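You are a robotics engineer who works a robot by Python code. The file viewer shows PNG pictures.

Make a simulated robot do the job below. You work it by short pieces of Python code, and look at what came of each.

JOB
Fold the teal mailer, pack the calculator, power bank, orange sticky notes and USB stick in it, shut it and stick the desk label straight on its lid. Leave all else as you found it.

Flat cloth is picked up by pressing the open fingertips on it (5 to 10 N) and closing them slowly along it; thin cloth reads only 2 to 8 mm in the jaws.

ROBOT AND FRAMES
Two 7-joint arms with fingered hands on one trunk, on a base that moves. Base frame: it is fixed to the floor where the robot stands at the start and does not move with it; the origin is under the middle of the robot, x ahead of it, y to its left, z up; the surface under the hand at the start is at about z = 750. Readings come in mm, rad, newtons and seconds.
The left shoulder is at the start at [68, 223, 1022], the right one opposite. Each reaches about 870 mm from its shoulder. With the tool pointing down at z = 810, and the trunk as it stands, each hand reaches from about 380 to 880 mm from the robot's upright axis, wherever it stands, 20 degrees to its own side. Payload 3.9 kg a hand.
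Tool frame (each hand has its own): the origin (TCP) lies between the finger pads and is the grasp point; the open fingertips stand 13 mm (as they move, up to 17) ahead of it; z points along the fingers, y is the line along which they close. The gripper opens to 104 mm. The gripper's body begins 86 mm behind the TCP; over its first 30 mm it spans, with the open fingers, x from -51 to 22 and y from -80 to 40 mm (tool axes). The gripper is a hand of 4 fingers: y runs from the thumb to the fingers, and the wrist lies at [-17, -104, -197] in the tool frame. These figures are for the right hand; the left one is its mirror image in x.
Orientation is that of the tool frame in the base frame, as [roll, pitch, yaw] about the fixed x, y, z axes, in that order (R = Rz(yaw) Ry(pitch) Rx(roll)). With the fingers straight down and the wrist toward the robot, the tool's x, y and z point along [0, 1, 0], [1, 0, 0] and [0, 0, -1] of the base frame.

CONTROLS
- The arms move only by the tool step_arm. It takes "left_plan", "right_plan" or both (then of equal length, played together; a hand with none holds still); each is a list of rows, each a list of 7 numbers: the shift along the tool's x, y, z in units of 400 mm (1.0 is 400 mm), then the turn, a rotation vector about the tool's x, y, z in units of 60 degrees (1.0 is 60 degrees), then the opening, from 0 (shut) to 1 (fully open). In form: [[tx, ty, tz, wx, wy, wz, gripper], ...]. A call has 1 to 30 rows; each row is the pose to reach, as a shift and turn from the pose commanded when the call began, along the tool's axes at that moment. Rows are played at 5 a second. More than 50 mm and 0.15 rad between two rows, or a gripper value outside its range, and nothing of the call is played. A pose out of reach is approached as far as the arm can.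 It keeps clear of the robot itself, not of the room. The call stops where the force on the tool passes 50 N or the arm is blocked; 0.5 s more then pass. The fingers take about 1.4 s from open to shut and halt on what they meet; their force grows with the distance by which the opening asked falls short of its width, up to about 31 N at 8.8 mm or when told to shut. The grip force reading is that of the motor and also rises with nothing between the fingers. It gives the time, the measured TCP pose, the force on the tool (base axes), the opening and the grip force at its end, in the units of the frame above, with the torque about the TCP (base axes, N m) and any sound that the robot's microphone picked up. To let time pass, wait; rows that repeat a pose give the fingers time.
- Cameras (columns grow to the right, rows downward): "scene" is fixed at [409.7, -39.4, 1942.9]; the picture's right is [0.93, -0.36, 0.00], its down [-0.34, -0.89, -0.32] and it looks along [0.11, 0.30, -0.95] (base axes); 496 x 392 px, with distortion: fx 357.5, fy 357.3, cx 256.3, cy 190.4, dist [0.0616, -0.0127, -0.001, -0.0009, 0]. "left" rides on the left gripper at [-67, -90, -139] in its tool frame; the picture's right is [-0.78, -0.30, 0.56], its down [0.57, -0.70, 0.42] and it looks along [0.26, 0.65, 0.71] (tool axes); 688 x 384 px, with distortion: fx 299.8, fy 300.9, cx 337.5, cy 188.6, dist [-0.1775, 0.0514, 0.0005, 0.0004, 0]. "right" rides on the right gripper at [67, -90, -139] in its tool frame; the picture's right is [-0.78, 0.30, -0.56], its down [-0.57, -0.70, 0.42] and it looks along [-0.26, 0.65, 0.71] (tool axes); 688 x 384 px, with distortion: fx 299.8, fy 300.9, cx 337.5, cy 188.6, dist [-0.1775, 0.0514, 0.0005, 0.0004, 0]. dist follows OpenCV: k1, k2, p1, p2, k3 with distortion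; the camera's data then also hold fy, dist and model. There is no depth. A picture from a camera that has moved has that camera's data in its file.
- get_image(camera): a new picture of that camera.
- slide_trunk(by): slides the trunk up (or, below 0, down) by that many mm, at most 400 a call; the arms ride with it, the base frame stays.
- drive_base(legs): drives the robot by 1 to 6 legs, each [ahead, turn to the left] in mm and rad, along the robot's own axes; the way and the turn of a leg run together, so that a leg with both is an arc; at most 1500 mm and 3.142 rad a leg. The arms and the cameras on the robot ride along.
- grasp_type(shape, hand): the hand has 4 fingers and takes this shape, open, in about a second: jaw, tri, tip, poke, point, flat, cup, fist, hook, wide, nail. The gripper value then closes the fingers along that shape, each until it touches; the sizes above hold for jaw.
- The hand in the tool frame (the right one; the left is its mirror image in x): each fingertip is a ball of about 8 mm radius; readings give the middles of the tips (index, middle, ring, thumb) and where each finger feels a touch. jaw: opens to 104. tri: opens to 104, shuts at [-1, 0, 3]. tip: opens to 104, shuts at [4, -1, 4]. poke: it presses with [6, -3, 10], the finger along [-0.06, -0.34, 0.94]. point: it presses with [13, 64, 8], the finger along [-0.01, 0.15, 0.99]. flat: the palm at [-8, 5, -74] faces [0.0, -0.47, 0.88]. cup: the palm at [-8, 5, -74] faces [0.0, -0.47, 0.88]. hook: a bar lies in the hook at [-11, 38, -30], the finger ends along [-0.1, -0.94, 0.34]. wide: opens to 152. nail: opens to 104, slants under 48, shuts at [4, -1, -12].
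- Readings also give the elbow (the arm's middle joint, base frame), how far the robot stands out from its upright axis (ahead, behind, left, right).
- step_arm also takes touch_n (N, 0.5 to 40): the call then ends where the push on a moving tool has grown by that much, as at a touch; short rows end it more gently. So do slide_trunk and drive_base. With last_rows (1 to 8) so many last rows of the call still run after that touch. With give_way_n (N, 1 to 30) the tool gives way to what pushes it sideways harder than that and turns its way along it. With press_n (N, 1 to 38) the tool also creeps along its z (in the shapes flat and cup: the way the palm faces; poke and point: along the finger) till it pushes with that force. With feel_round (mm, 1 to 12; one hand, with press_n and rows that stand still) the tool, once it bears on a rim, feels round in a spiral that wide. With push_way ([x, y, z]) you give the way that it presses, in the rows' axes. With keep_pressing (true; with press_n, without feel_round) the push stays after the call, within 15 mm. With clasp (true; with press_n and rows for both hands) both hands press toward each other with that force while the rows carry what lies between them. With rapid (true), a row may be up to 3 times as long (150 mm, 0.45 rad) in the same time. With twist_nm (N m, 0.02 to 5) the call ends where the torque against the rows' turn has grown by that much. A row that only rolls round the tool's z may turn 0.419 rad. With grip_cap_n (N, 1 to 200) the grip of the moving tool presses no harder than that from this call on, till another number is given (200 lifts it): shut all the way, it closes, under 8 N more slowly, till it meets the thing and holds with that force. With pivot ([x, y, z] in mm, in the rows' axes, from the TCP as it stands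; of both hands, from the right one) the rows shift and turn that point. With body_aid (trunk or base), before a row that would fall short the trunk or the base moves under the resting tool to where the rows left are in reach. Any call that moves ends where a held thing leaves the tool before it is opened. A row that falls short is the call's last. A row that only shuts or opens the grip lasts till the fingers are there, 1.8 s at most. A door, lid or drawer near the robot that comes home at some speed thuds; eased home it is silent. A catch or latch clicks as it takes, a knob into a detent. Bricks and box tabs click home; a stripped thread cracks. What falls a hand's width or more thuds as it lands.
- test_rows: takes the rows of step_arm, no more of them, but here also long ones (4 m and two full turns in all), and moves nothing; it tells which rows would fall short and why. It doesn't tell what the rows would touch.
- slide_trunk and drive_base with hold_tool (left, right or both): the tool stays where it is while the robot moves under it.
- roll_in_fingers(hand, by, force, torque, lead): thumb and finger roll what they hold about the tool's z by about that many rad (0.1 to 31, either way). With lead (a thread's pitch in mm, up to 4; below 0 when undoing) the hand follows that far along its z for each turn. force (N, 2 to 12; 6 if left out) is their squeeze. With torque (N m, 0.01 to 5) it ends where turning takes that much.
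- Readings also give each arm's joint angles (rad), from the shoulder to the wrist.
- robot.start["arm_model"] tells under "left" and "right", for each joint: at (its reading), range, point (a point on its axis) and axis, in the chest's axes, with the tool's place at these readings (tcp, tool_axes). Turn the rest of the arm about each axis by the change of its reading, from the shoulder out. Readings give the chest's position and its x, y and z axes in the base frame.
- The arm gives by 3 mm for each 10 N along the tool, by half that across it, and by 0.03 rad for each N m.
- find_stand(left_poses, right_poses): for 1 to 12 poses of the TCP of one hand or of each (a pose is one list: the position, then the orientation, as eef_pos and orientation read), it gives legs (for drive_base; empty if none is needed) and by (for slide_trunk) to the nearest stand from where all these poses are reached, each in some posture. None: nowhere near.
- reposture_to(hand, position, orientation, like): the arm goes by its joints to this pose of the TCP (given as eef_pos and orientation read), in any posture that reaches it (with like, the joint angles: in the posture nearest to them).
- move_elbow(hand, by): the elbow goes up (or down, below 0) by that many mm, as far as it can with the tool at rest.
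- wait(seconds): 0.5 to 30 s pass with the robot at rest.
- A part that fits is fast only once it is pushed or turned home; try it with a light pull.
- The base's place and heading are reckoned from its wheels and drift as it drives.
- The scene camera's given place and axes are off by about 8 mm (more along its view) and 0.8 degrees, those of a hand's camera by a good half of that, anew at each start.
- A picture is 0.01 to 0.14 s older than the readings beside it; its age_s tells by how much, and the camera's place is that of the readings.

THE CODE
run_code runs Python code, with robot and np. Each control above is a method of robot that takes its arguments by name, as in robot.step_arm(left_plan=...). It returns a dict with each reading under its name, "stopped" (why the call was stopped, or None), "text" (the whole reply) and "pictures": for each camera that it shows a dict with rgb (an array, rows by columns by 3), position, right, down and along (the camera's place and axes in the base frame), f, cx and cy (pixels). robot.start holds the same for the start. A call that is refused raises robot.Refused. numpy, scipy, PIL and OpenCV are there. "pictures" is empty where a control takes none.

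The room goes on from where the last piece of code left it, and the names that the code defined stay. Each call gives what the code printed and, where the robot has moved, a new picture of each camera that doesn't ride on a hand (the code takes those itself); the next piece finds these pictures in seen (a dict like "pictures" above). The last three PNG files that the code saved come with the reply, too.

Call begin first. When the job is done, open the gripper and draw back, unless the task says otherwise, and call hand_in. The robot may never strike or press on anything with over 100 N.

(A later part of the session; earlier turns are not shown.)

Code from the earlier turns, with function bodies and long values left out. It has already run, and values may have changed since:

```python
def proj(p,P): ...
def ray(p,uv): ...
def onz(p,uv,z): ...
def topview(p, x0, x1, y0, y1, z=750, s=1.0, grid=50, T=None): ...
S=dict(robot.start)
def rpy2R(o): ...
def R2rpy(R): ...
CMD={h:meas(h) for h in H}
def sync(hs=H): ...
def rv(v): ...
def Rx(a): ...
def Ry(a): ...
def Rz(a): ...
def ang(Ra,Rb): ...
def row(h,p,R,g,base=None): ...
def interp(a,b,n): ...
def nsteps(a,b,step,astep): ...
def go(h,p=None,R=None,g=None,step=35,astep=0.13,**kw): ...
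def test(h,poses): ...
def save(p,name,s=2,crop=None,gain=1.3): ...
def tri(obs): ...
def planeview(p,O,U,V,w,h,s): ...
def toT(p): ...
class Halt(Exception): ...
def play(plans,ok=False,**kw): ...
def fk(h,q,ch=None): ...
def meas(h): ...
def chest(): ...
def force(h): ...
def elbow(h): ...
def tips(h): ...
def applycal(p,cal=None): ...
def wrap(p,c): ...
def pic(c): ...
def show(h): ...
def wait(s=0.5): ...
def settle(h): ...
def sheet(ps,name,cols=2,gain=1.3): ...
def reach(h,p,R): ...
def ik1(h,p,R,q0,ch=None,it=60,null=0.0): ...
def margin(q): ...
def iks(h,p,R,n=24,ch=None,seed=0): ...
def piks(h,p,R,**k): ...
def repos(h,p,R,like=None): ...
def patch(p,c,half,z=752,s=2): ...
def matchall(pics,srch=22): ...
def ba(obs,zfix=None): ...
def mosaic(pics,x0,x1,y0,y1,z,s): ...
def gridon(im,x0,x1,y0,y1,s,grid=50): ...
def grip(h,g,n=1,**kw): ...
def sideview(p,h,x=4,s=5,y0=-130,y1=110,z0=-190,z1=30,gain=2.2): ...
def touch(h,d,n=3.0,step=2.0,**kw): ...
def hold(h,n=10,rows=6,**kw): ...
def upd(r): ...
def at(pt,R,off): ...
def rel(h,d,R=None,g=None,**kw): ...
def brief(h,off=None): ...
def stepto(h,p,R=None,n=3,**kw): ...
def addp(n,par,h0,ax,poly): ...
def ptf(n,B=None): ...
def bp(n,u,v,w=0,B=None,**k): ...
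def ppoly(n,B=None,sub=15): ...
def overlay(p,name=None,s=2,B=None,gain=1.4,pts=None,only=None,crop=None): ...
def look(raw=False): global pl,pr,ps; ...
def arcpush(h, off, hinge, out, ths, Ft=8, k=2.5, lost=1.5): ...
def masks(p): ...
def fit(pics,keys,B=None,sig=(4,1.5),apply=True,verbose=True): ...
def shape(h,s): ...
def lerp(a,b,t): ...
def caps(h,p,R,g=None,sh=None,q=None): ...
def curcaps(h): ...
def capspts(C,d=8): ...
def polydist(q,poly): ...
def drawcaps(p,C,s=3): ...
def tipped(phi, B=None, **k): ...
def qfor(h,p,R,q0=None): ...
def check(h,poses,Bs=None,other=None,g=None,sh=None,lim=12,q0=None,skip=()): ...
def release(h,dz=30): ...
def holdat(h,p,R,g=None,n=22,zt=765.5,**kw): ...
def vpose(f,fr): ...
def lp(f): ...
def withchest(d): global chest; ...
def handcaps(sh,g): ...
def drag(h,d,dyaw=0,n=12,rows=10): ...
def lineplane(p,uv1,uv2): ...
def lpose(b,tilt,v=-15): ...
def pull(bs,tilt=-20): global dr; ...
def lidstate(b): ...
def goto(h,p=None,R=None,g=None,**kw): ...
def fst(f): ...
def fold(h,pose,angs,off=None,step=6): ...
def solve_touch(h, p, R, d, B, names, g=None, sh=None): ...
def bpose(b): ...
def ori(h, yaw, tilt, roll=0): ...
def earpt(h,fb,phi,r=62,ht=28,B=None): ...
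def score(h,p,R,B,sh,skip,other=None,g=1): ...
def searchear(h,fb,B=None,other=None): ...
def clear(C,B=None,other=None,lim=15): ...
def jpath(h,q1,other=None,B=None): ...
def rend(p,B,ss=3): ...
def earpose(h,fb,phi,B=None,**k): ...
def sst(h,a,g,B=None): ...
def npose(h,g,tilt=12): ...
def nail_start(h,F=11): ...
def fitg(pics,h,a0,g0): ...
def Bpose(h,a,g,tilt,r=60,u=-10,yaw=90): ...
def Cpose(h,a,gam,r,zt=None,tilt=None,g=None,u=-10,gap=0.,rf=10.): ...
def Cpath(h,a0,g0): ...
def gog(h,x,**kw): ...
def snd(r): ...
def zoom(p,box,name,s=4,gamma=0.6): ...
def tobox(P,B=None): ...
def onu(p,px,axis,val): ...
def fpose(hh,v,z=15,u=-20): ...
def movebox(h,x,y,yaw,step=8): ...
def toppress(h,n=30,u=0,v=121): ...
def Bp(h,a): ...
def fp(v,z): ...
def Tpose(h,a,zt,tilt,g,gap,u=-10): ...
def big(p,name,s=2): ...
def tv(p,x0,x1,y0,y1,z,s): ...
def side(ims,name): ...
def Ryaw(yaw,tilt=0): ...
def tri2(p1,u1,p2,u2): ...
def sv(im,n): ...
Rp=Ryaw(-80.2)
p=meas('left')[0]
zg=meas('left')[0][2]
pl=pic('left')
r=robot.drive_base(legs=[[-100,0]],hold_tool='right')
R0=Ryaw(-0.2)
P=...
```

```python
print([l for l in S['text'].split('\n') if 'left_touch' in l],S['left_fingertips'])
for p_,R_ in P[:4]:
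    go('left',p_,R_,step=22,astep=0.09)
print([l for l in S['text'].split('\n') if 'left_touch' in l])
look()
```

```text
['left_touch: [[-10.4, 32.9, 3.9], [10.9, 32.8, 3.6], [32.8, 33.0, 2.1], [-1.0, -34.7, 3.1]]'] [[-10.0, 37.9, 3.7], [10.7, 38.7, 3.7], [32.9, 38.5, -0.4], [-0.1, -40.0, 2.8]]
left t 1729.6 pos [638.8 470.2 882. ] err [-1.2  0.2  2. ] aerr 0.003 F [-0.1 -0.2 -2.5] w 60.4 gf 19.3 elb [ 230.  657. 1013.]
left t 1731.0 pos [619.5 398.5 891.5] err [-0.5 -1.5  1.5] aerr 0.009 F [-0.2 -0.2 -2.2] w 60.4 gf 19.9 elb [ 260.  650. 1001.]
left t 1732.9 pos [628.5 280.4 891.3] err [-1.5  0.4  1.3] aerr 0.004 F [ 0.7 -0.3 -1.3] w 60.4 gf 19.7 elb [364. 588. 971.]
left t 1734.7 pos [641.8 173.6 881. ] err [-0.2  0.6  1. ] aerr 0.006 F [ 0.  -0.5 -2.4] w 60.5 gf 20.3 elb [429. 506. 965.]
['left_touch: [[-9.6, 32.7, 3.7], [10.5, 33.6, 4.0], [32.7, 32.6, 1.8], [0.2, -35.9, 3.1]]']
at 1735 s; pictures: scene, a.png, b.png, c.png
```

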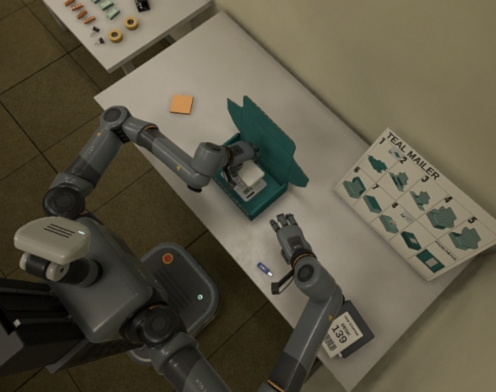

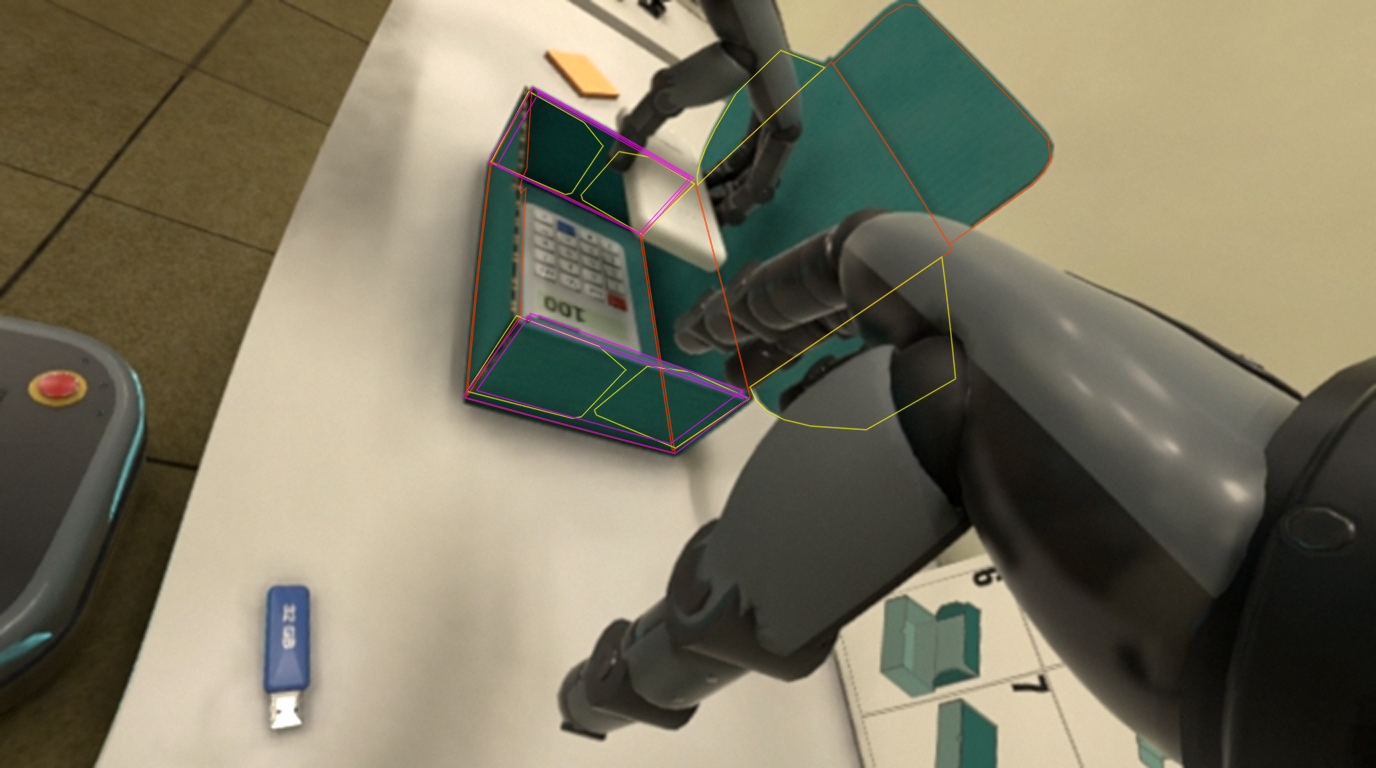

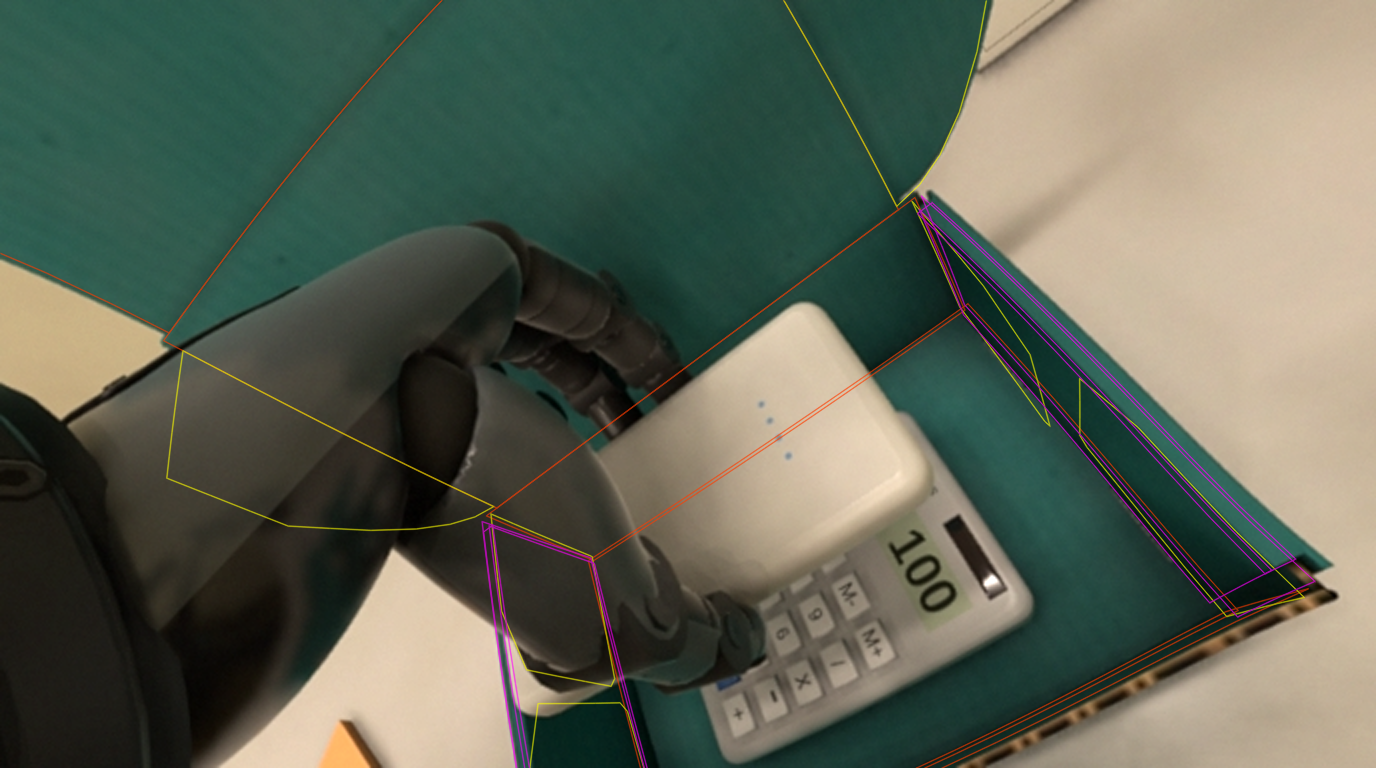

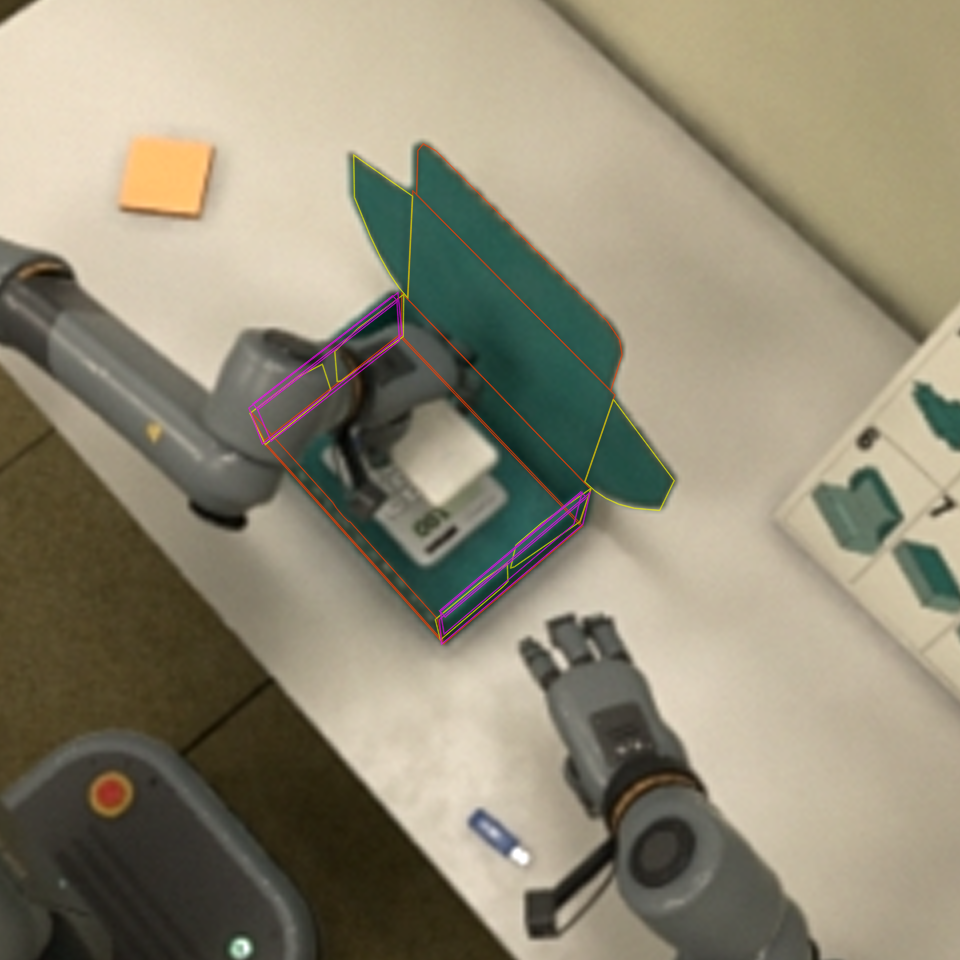

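```python
go('left',np.array([642,173,805.]),R0,step=15)
r=touch('left',np.array([0,0,-35.]),n=2.5,step=2)
print(meas('left')[0],force('left'),S['left_ft_torque'])
look(True)
```

```text
left t 1738.8 pos [641.5 173.4 806.2] err [-0.5  0.4  1.2] aerr 0.007 F [ 0.3 -0.5 -2. ] w 61.9 gf 20.1 elb [418. 513. 931.]
STOPPED: stopped in row 14 (left hand): the force on the tool changed by as much as was asked; the commanded pose now lies on the row's line, as far along as the tool got
left t 1742.2 pos [640.  174.5 782.2] err [0. 0. 0.] aerr 0.000 F [ 0.8  1.2 -1.6] w 60.3 gf 20.0 elb [413. 518. 922.]
[640.045 174.502 782.2  ] [ 0.771  1.206 -1.6  ] [-0.03, -0.04, 0.04]
at 1743 s; pictures: scene, a.png, b.png, c.png
```

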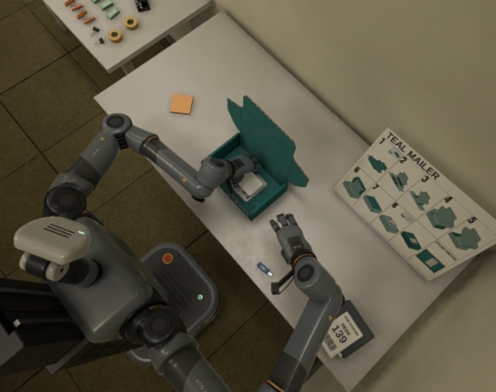

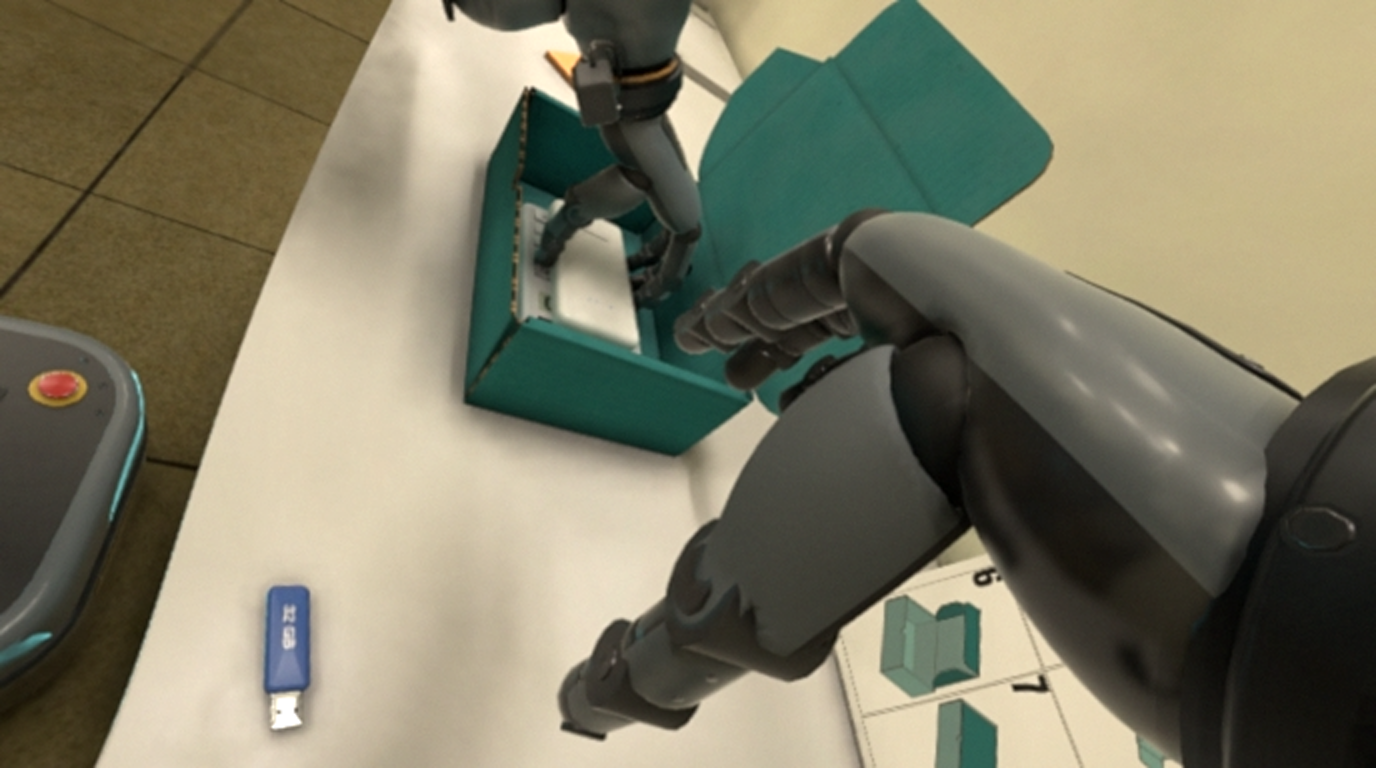

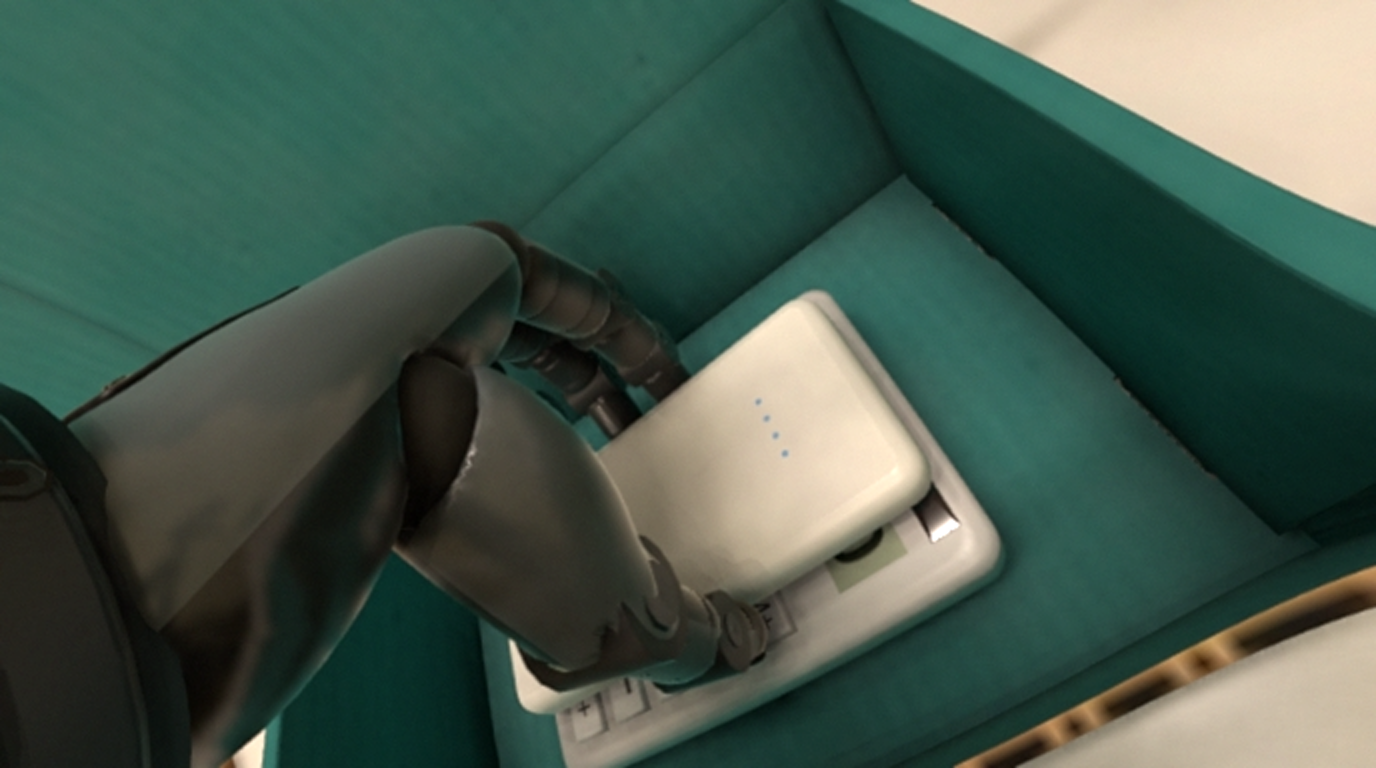

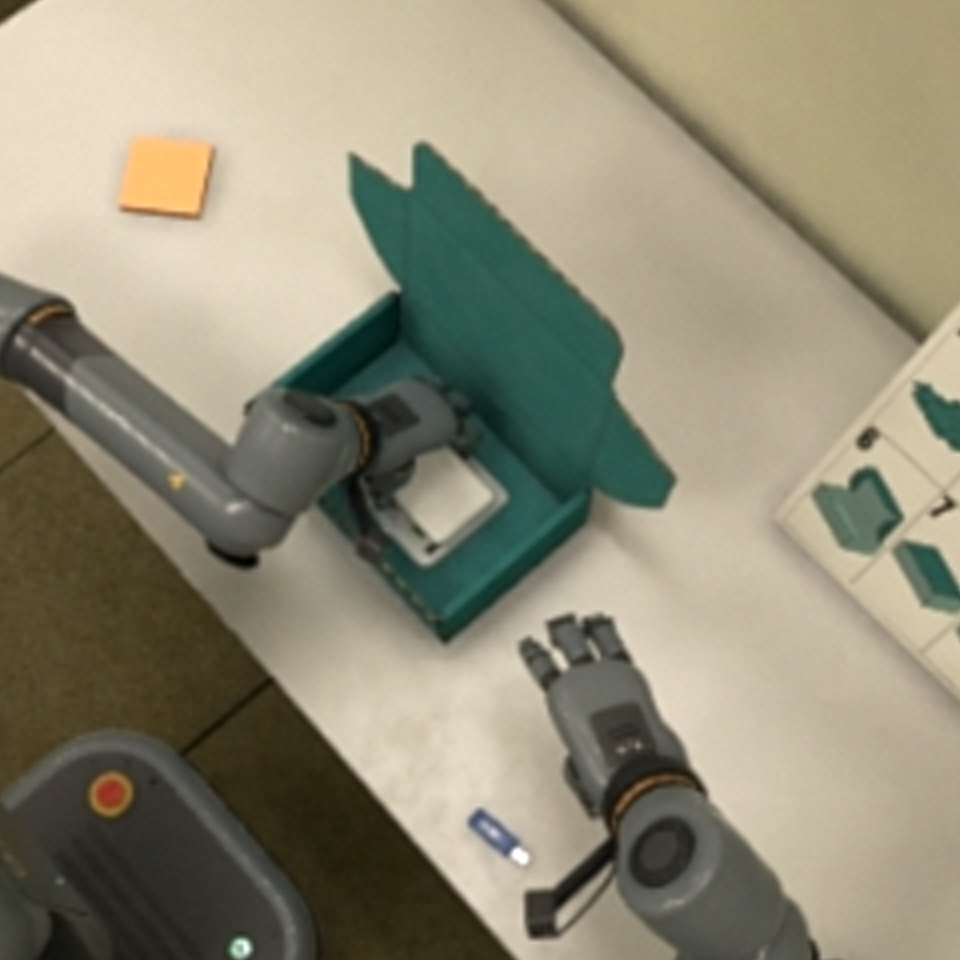

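```python
p,R=CMD['left']
piv=np.array([640,113,770.])
def rotx(d): 
    a=np.radians(d); return np.array([[1,0,0],[0,np.cos(a),-np.sin(a)],[0,np.sin(a),np.cos(a)]])
Q=rotx(-2.5)
go('left',piv+Q@(p-piv),Q@R,step=1.0,astep=0.012)
print(force('left'))
grip('left',0.78,4)
print(force('left'))
p,R=CMD['left']
go('left',p+np.array([0,0,25.]),R,step=8)
go('left',np.array([634,176,900.]),R0,step=20)
look()
```

```text
left t 1746.1 pos [640.5 174.5 782.1] err [ 0.4 -0.4  2.6] aerr 0.007 F [-0.4  0.5  1.3] w 60.0 gf 19.9 elb [408. 522. 922.]
[-0.363  0.456  1.3  ]
left t 1748.3 pos [640.7 174.4 781.9] err [ 0.7 -0.6  2.4] aerr 0.007 F [-0.   0.4  0.1] w 80.8 gf 0.1 elb [408. 522. 922.]
[-0.047  0.445  0.1  ]
left t 1749.5 pos [641.2 175.4 806. ] err [1.2 0.5 1.5] aerr 0.006 F [-0.4 -0.9 -0.9] w 80.8 gf 0.0 elb [413. 519. 931.]
left t 1751.1 pos [634.7 172.9 901.5] err [ 0.7 -3.1  1.5] aerr 0.006 F [-0.3 -0.4  0.2] w 80.8 gf 0.1 elb [427. 506. 972.]
at 1752 s; pictures: scene, a.png, b.png, c.png
```

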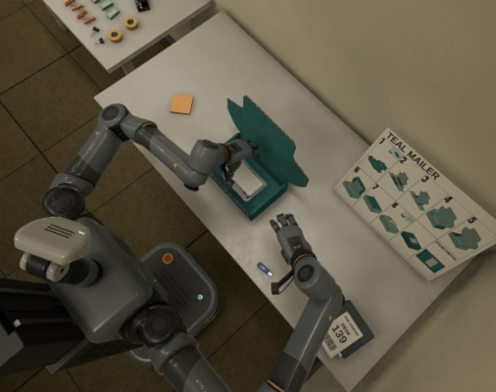

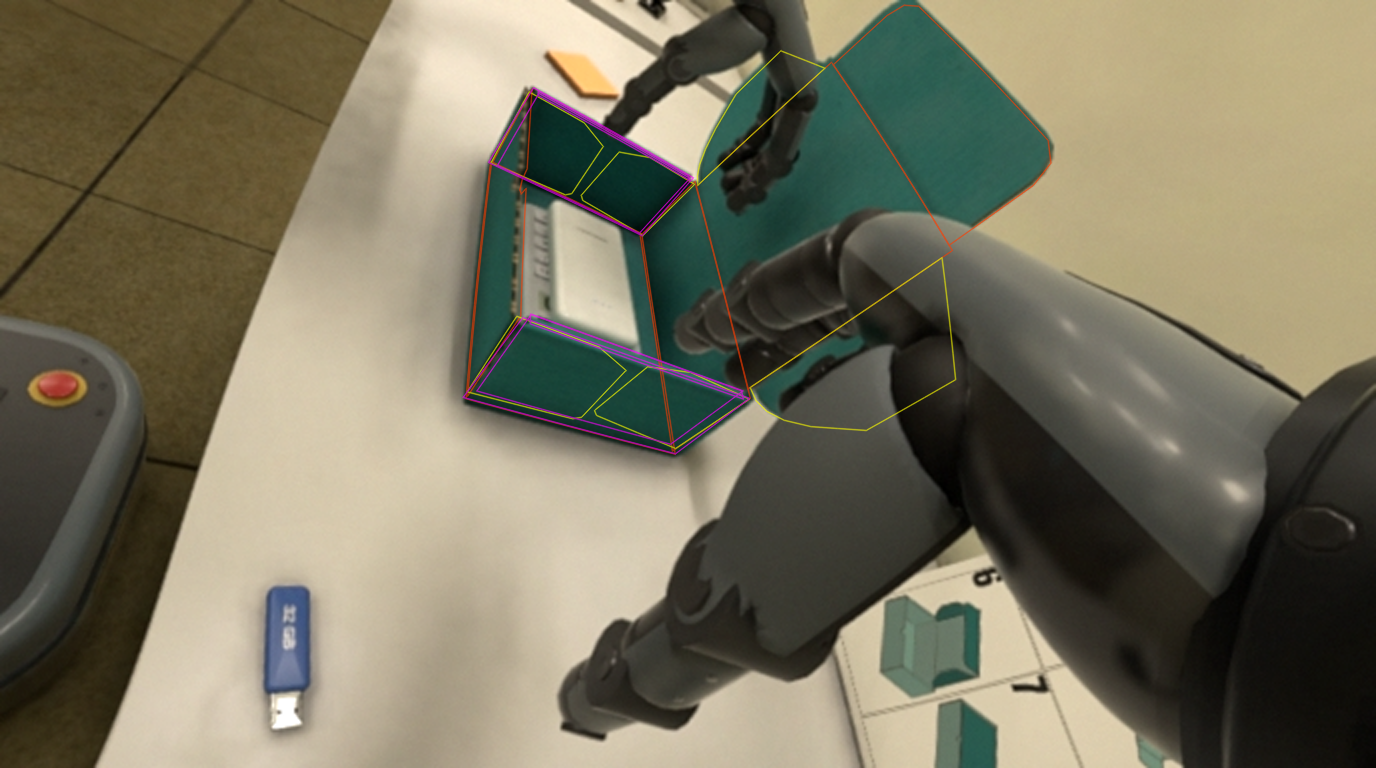

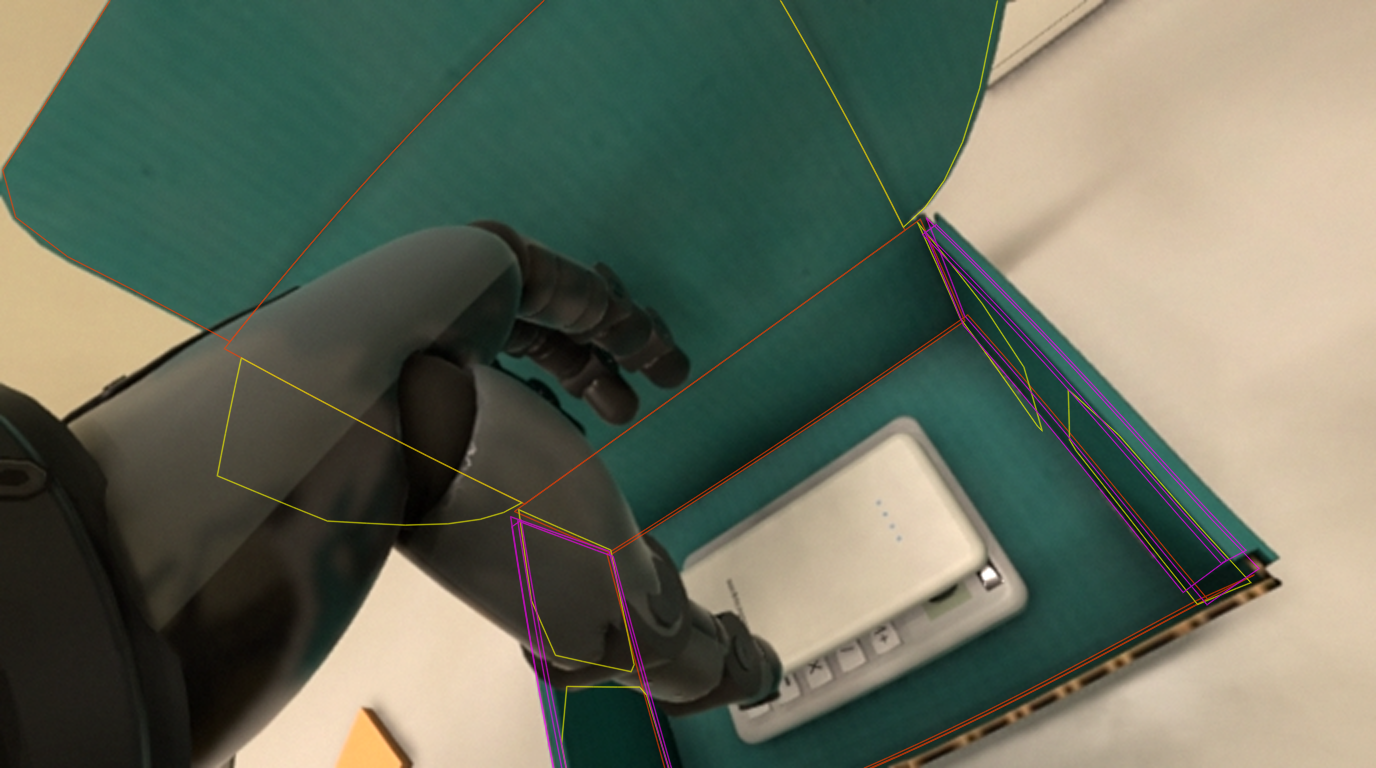

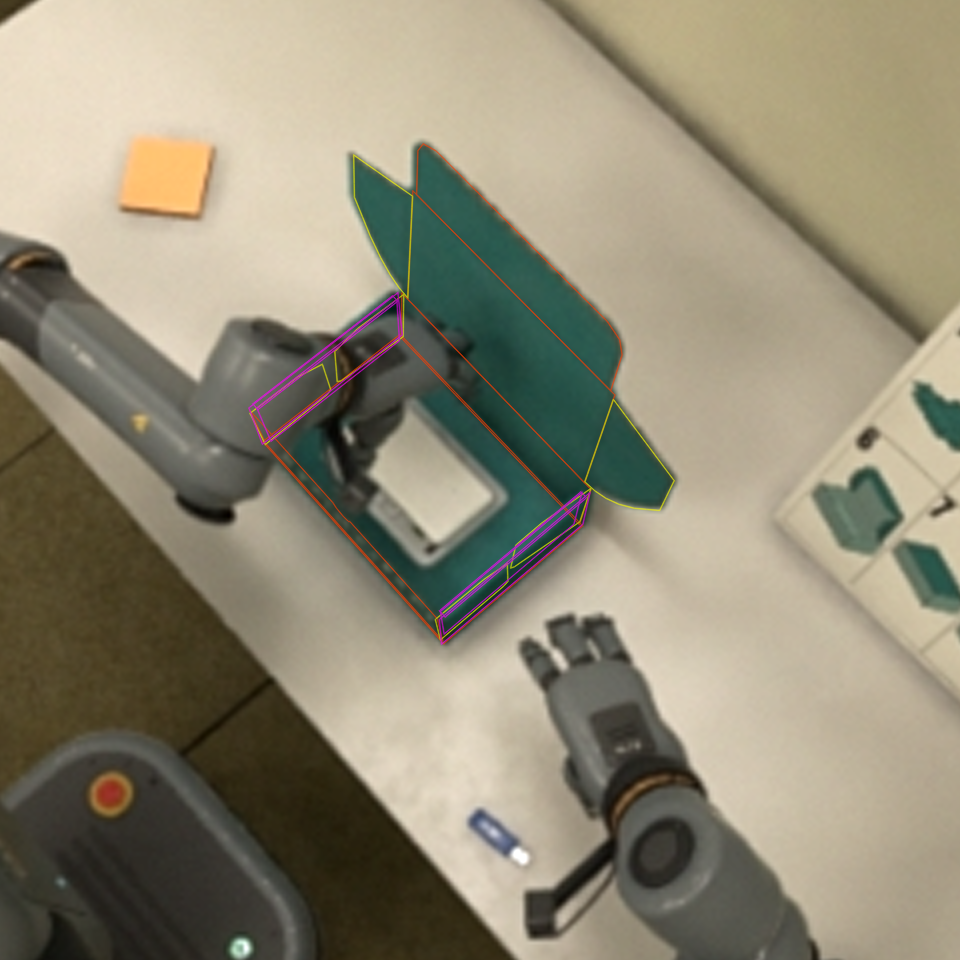

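```python
Rs=Ryaw(-47.7)
P=[(np.array([625,300,900.]),Ryaw(-5)),(np.array([630,440,890.]),Ryaw(-25)),(np.array([660,590,840.]),Rs),(np.array([665,570,762.]),Rs)]
check('left',P,g=1,sh='jaw')
for p_,R_ in P[:3]:
    go('left',p_,R_,g=1.0)
pl=pic('left'); big(pl,'b.png')
sv(tv(pl,590,740,495,645,759,6),'a.png')
```

```text
0 [625. 300. 900.] ik 0 m 0.25 []
1 [630. 440. 890.] ik 0 m 0.38 []
2 [660. 590. 840.] ik 0 m 0.76 []
3 [665. 570. 762.] ik 0 m 0.89 [(-2, 'index2', 'table'), (-2, 'middle2', 'table'), (0, 'thumb2', 'table'), (2, 'ring2', 'table'), (12, 'index1', 'table'), (12, 'middle1', 'table')]
left t 1754.9 pos [627.6 298.2 901.8] err [ 2.6 -1.8  1.8] aerr 0.005 F [-0.3 -0.6 -0.5] w 97.4 gf 0.0 elb [347. 605. 972.]
left t 1756.7 pos [630.  441.1 888.7] err [-0.   1.1 -1.3] aerr 0.009 F [0.4 0.4 0.4] w 97.4 gf 0.2 elb [ 237.  658. 1005.]
left t 1758.3 pos [660.  589.7 842. ] err [ 0.  -0.3  2. ] aerr 0.006 F [-0.3  0.4  1.2] w 97.4 gf 0.1 elb [255. 652. 968.]
at 1759 s; pictures: scene, b.png, a.png
```

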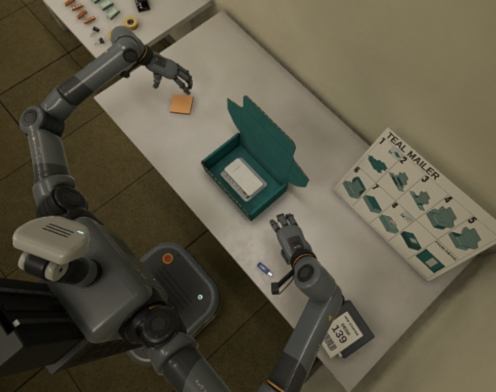

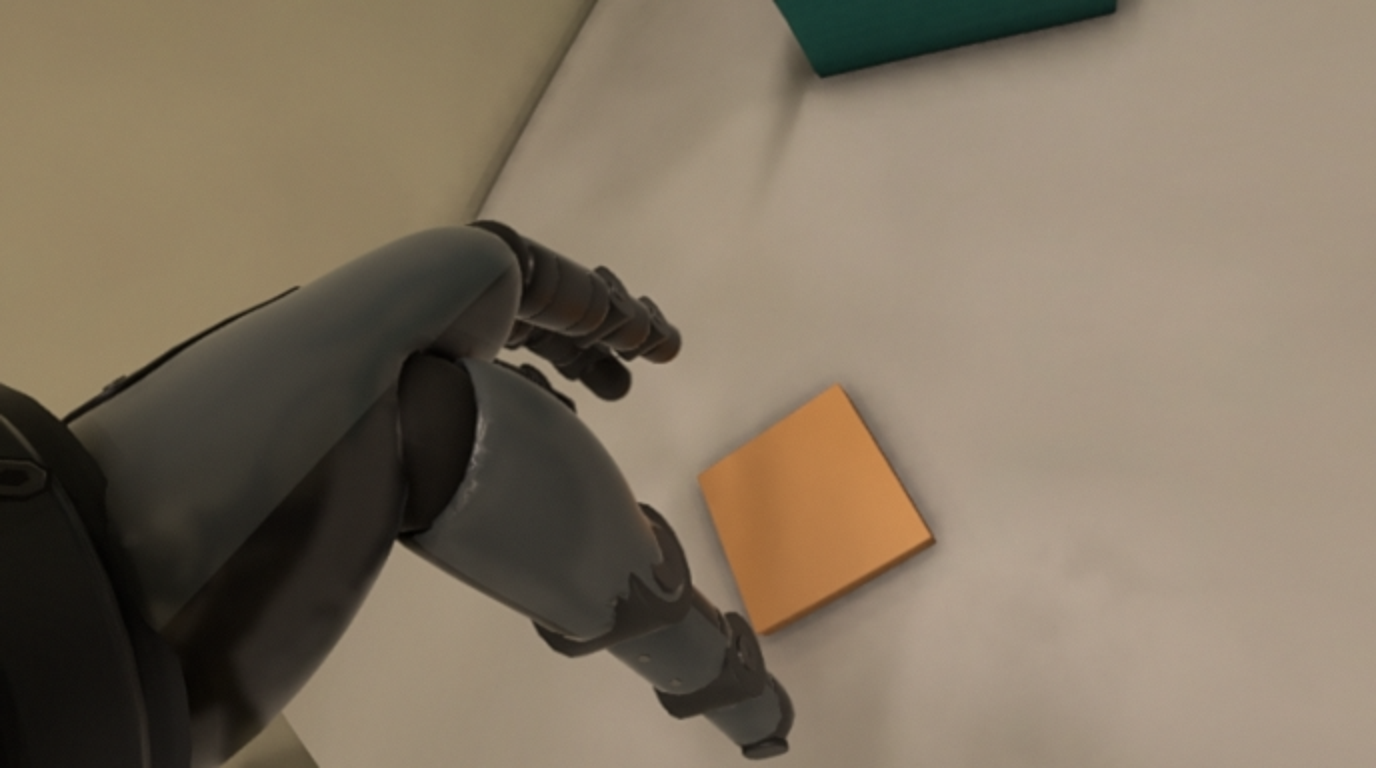

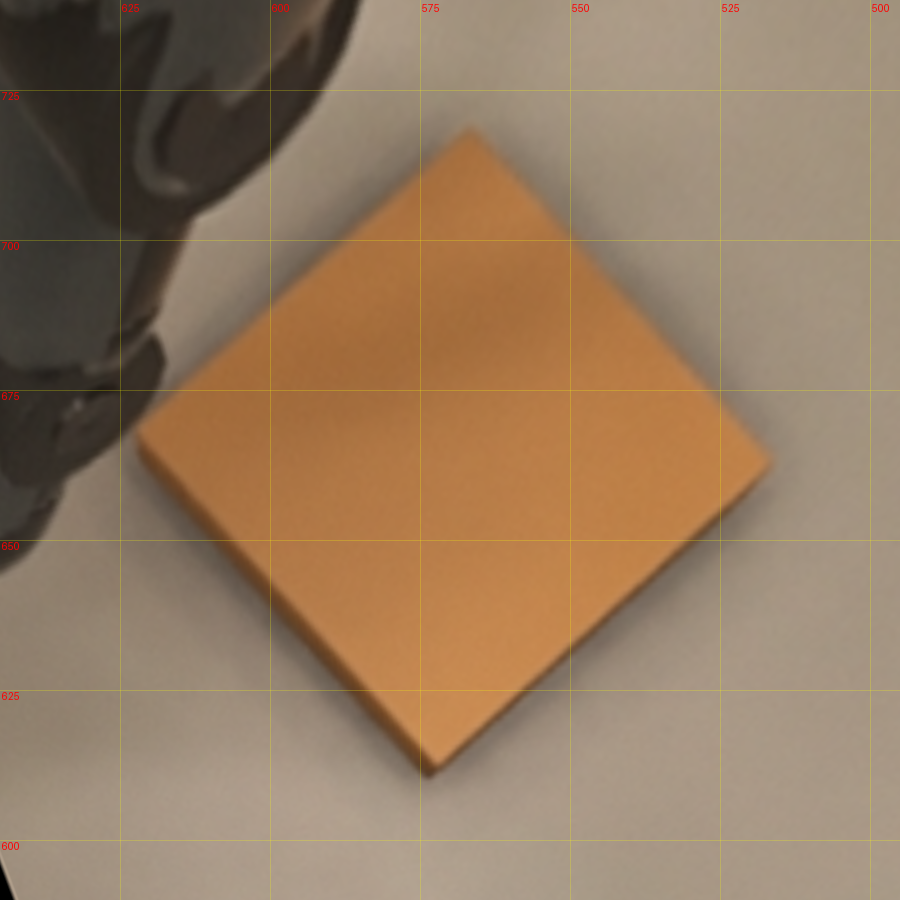

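```python
go('left',np.array([663.5,567.2,785.]),Rs,g=0.89,step=15)
go('left',np.array([663.5,567.2,770.]),Rs,g=0.89,step=6)
print(tips('left'))
go('left',np.array([663.5,567.2,759.]),Rs,g=0.89,step=2)
print(tips('left'))
grip('left',0.55,5,grip_cap_n=12)
print(tips('left'),S['left_fingertips'])
print([l for l in S['text'].split('\n') if 'left_touch' in l])
pl=pic('left'); big(pl,'b.png')
```

```text
left t 1761.9 pos [662.5 566.8 787.6] err [-1.  -0.4  2.6] aerr 0.006 F [ 0.3  0.1 -0.6] w 92.8 gf 0.1 elb [255. 652. 951.]
left t 1763.0 pos [663.2 565.3 772.4] err [-0.3 -1.9  2.4] aerr 0.006 F [-0.3 -0.3  0.1] w 92.8 gf 0.0 elb [249. 651. 944.]
[[688.822 520.031 767.408]
 [708.115 532.877 768.763]
 [724.975 548.514 771.109]
 [626.197 605.906 769.158]]
left t 1764.4 pos [661.7 567.5 762.5] err [-1.8  0.3  3.5] aerr 0.006 F [ 0.3 -0.1  2.8] w 92.6 gf 0.1 elb [251. 652. 938.]
[[687.383 522.168 757.559]
 [707.217 534.425 758.92 ]
 [723.534 550.654 761.263]
 [624.758 608.044 759.203]]
left t 1765.9 pos [661.4 567.5 762.7] err [-2.1  0.3  3.7] aerr 0.009 F [-0.5  0.5  3.5] w 72.2 gf 12.2 elb [250. 650. 940.]
[[683.623 527.546 758.716]
 [699.019 542.707 759.4  ]
 [715.349 556.84  763.189]
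 [632.846 598.94  759.749]] [[-10.8, 44.4, 4.1], [10.8, 43.7, 3.5], [32.4, 44.4, -0.2], [0.3, -42.5, 2.8]]
['left_touch: [[-11.0, 39.7, 4.1], [11.5, 40.9, 6.8], [33.2, 38.3, 3.4], [-0.7, -38.7, 3.8]]']
at 1766 s; pictures: scene, b.png
```

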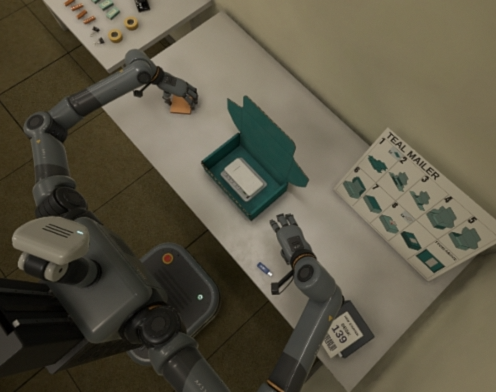

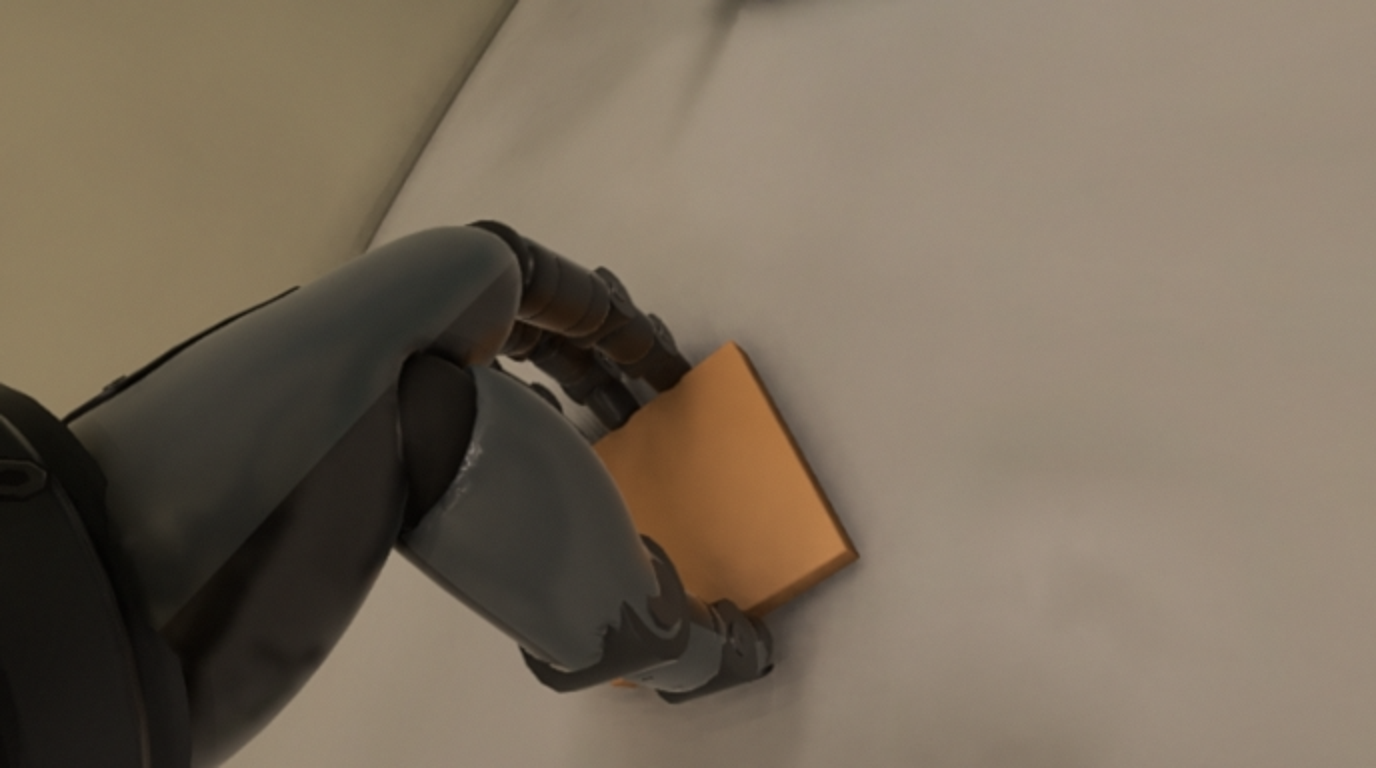

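```python
go('left',np.array([663.5,567.2,775.]),Rs,step=3)
upd(robot.wait(seconds=0.8)); print(force('left'),S['left_grip_width'],S['left_gripper_force'])
print([l for l in S['text'].split('\n') if 'left_touch' in l])
pl=pic('left'); big(pl,'b.png')
```

```text
left t 1769.6 pos [662.8 566.3 776.3] err [-0.7 -0.9  1.3] aerr 0.006 F [ 0.3 -0.3 -0.9] w 73.0 gf 12.2 elb [251. 650. 946.]
[0.164 0.152 0.2  ] 73.0 11.8
['left_touch: [[-10.8, 39.3, 3.9], [10.9, 39.0, 4.1], [32.6, 39.1, 4.1], [0.7, -37.5, 3.4]]']
at 1771 s; pictures: scene, b.png
```

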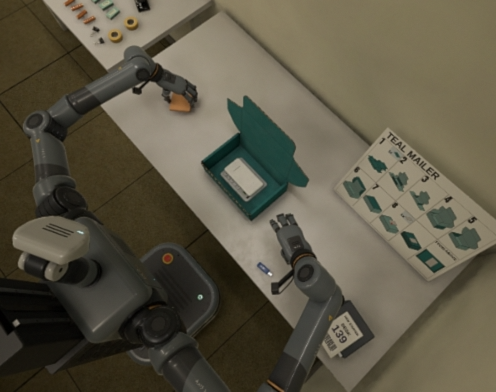

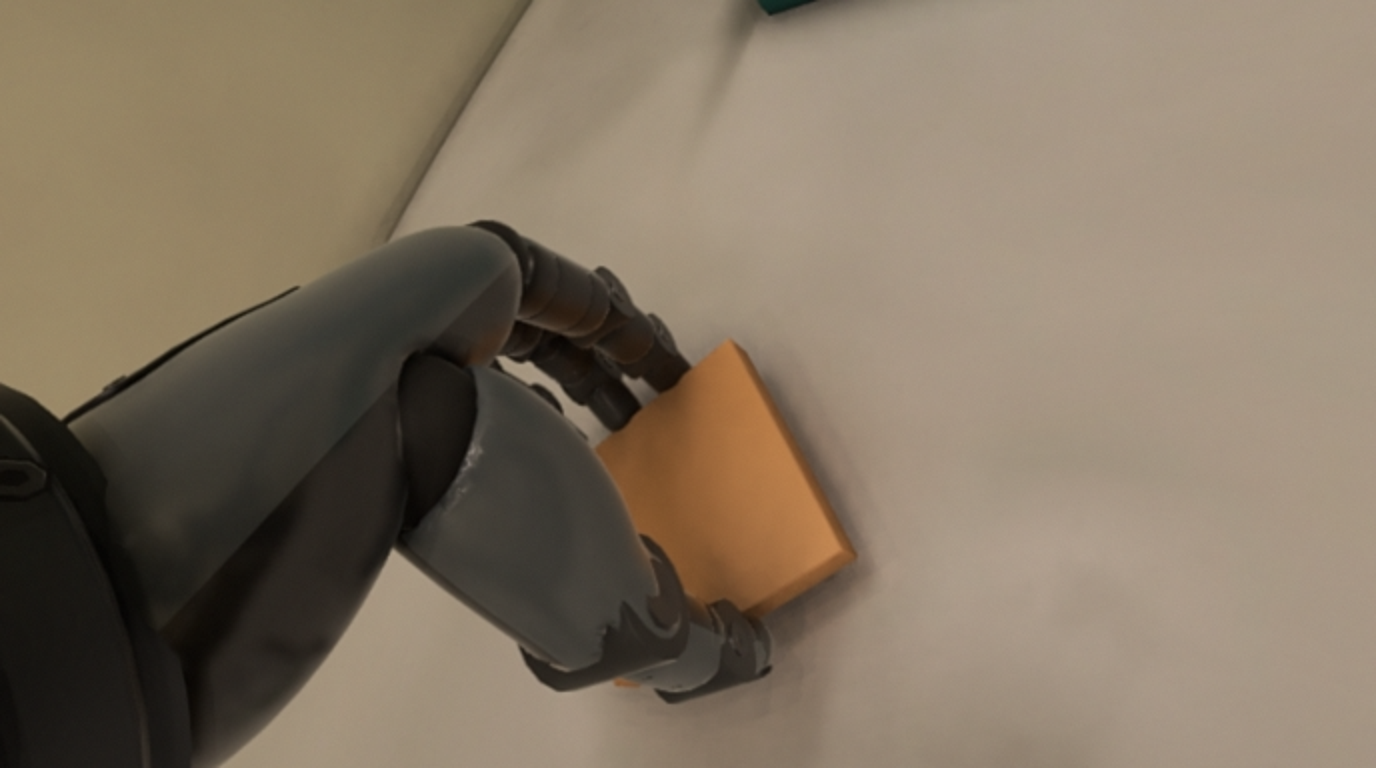

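```python
P=[(np.array([640,470,800.]),Ryaw(-28)),(np.array([630,400,870.]),Ryaw(-10)),(np.array([632,280,875.]),R0),(np.array([639,204,870.]),R0),(np.array([639,204,797.]),R0)]
check('left',P,g=0.75,sh='jaw')
for p_,R_ in P[:4]:
    go('left',p_,R_,step=20,astep=0.08)
go('left',np.array([639,204,815.]),R0,step=12)
r=touch('left',np.array([0,0,-26.]),n=2.0,step=2)
look(True)
```

```text
0 [640. 470. 800.] ik 0 m 0.44 []
1 [630. 400. 870.] ik 0 m 0.27 []
2 [632. 280. 875.] ik 0 m 0.27 []
3 [639. 204. 870.] ik 0 m 0.37 []
4 [639. 204. 797.] ik 0 m 0.37 []
left t 1774.4 pos [640.3 469.5 800.9] err [ 0.3 -0.5  0.9] aerr 0.003 F [-0.   0.4 -0.6] w 73.0 gf 11.8 elb [226. 661. 982.]
left t 1775.9 pos [628.4 399.4 871.9] err [-1.6 -0.6  1.9] aerr 0.004 F [ 0.3 -0.3  0. ] w 73.0 gf 11.6 elb [264. 651. 979.]
left t 1778.0 pos [631.9 278.7 876.3] err [-0.1 -1.3  1.3] aerr 0.004 F [-1.1  0.6 -0.7] w 73.3 gf 12.3 elb [368. 584. 950.]
left t 1779.6 pos [638.8 202.  871. ] err [-0.2 -2.   1. ] aerr 0.004 F [-0.4 -0.5 -0.9] w 73.3 gf 12.6 elb [411. 529. 952.]
left t 1781.2 pos [639.7 204.  816.2] err [0.7 0.  1.2] aerr 0.006 F [-0.5 -0.3 -0.3] w 73.3 gf 11.2 elb [401. 536. 921.]
STOPPED: stopped in row 12 (left hand): the force on the tool changed by as much as was asked; the commanded pose now lies on the row's line, as far along as the tool got
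left t 1784.2 pos [641.  203.2 796.8] err [0. 0. 0.] aerr 0.000 F [-1.  -0.7  0.7] w 74.1 gf 11.8 elb [400. 533. 915.]
at 1785 s; pictures: scene, a.png, b.png, c.png
```

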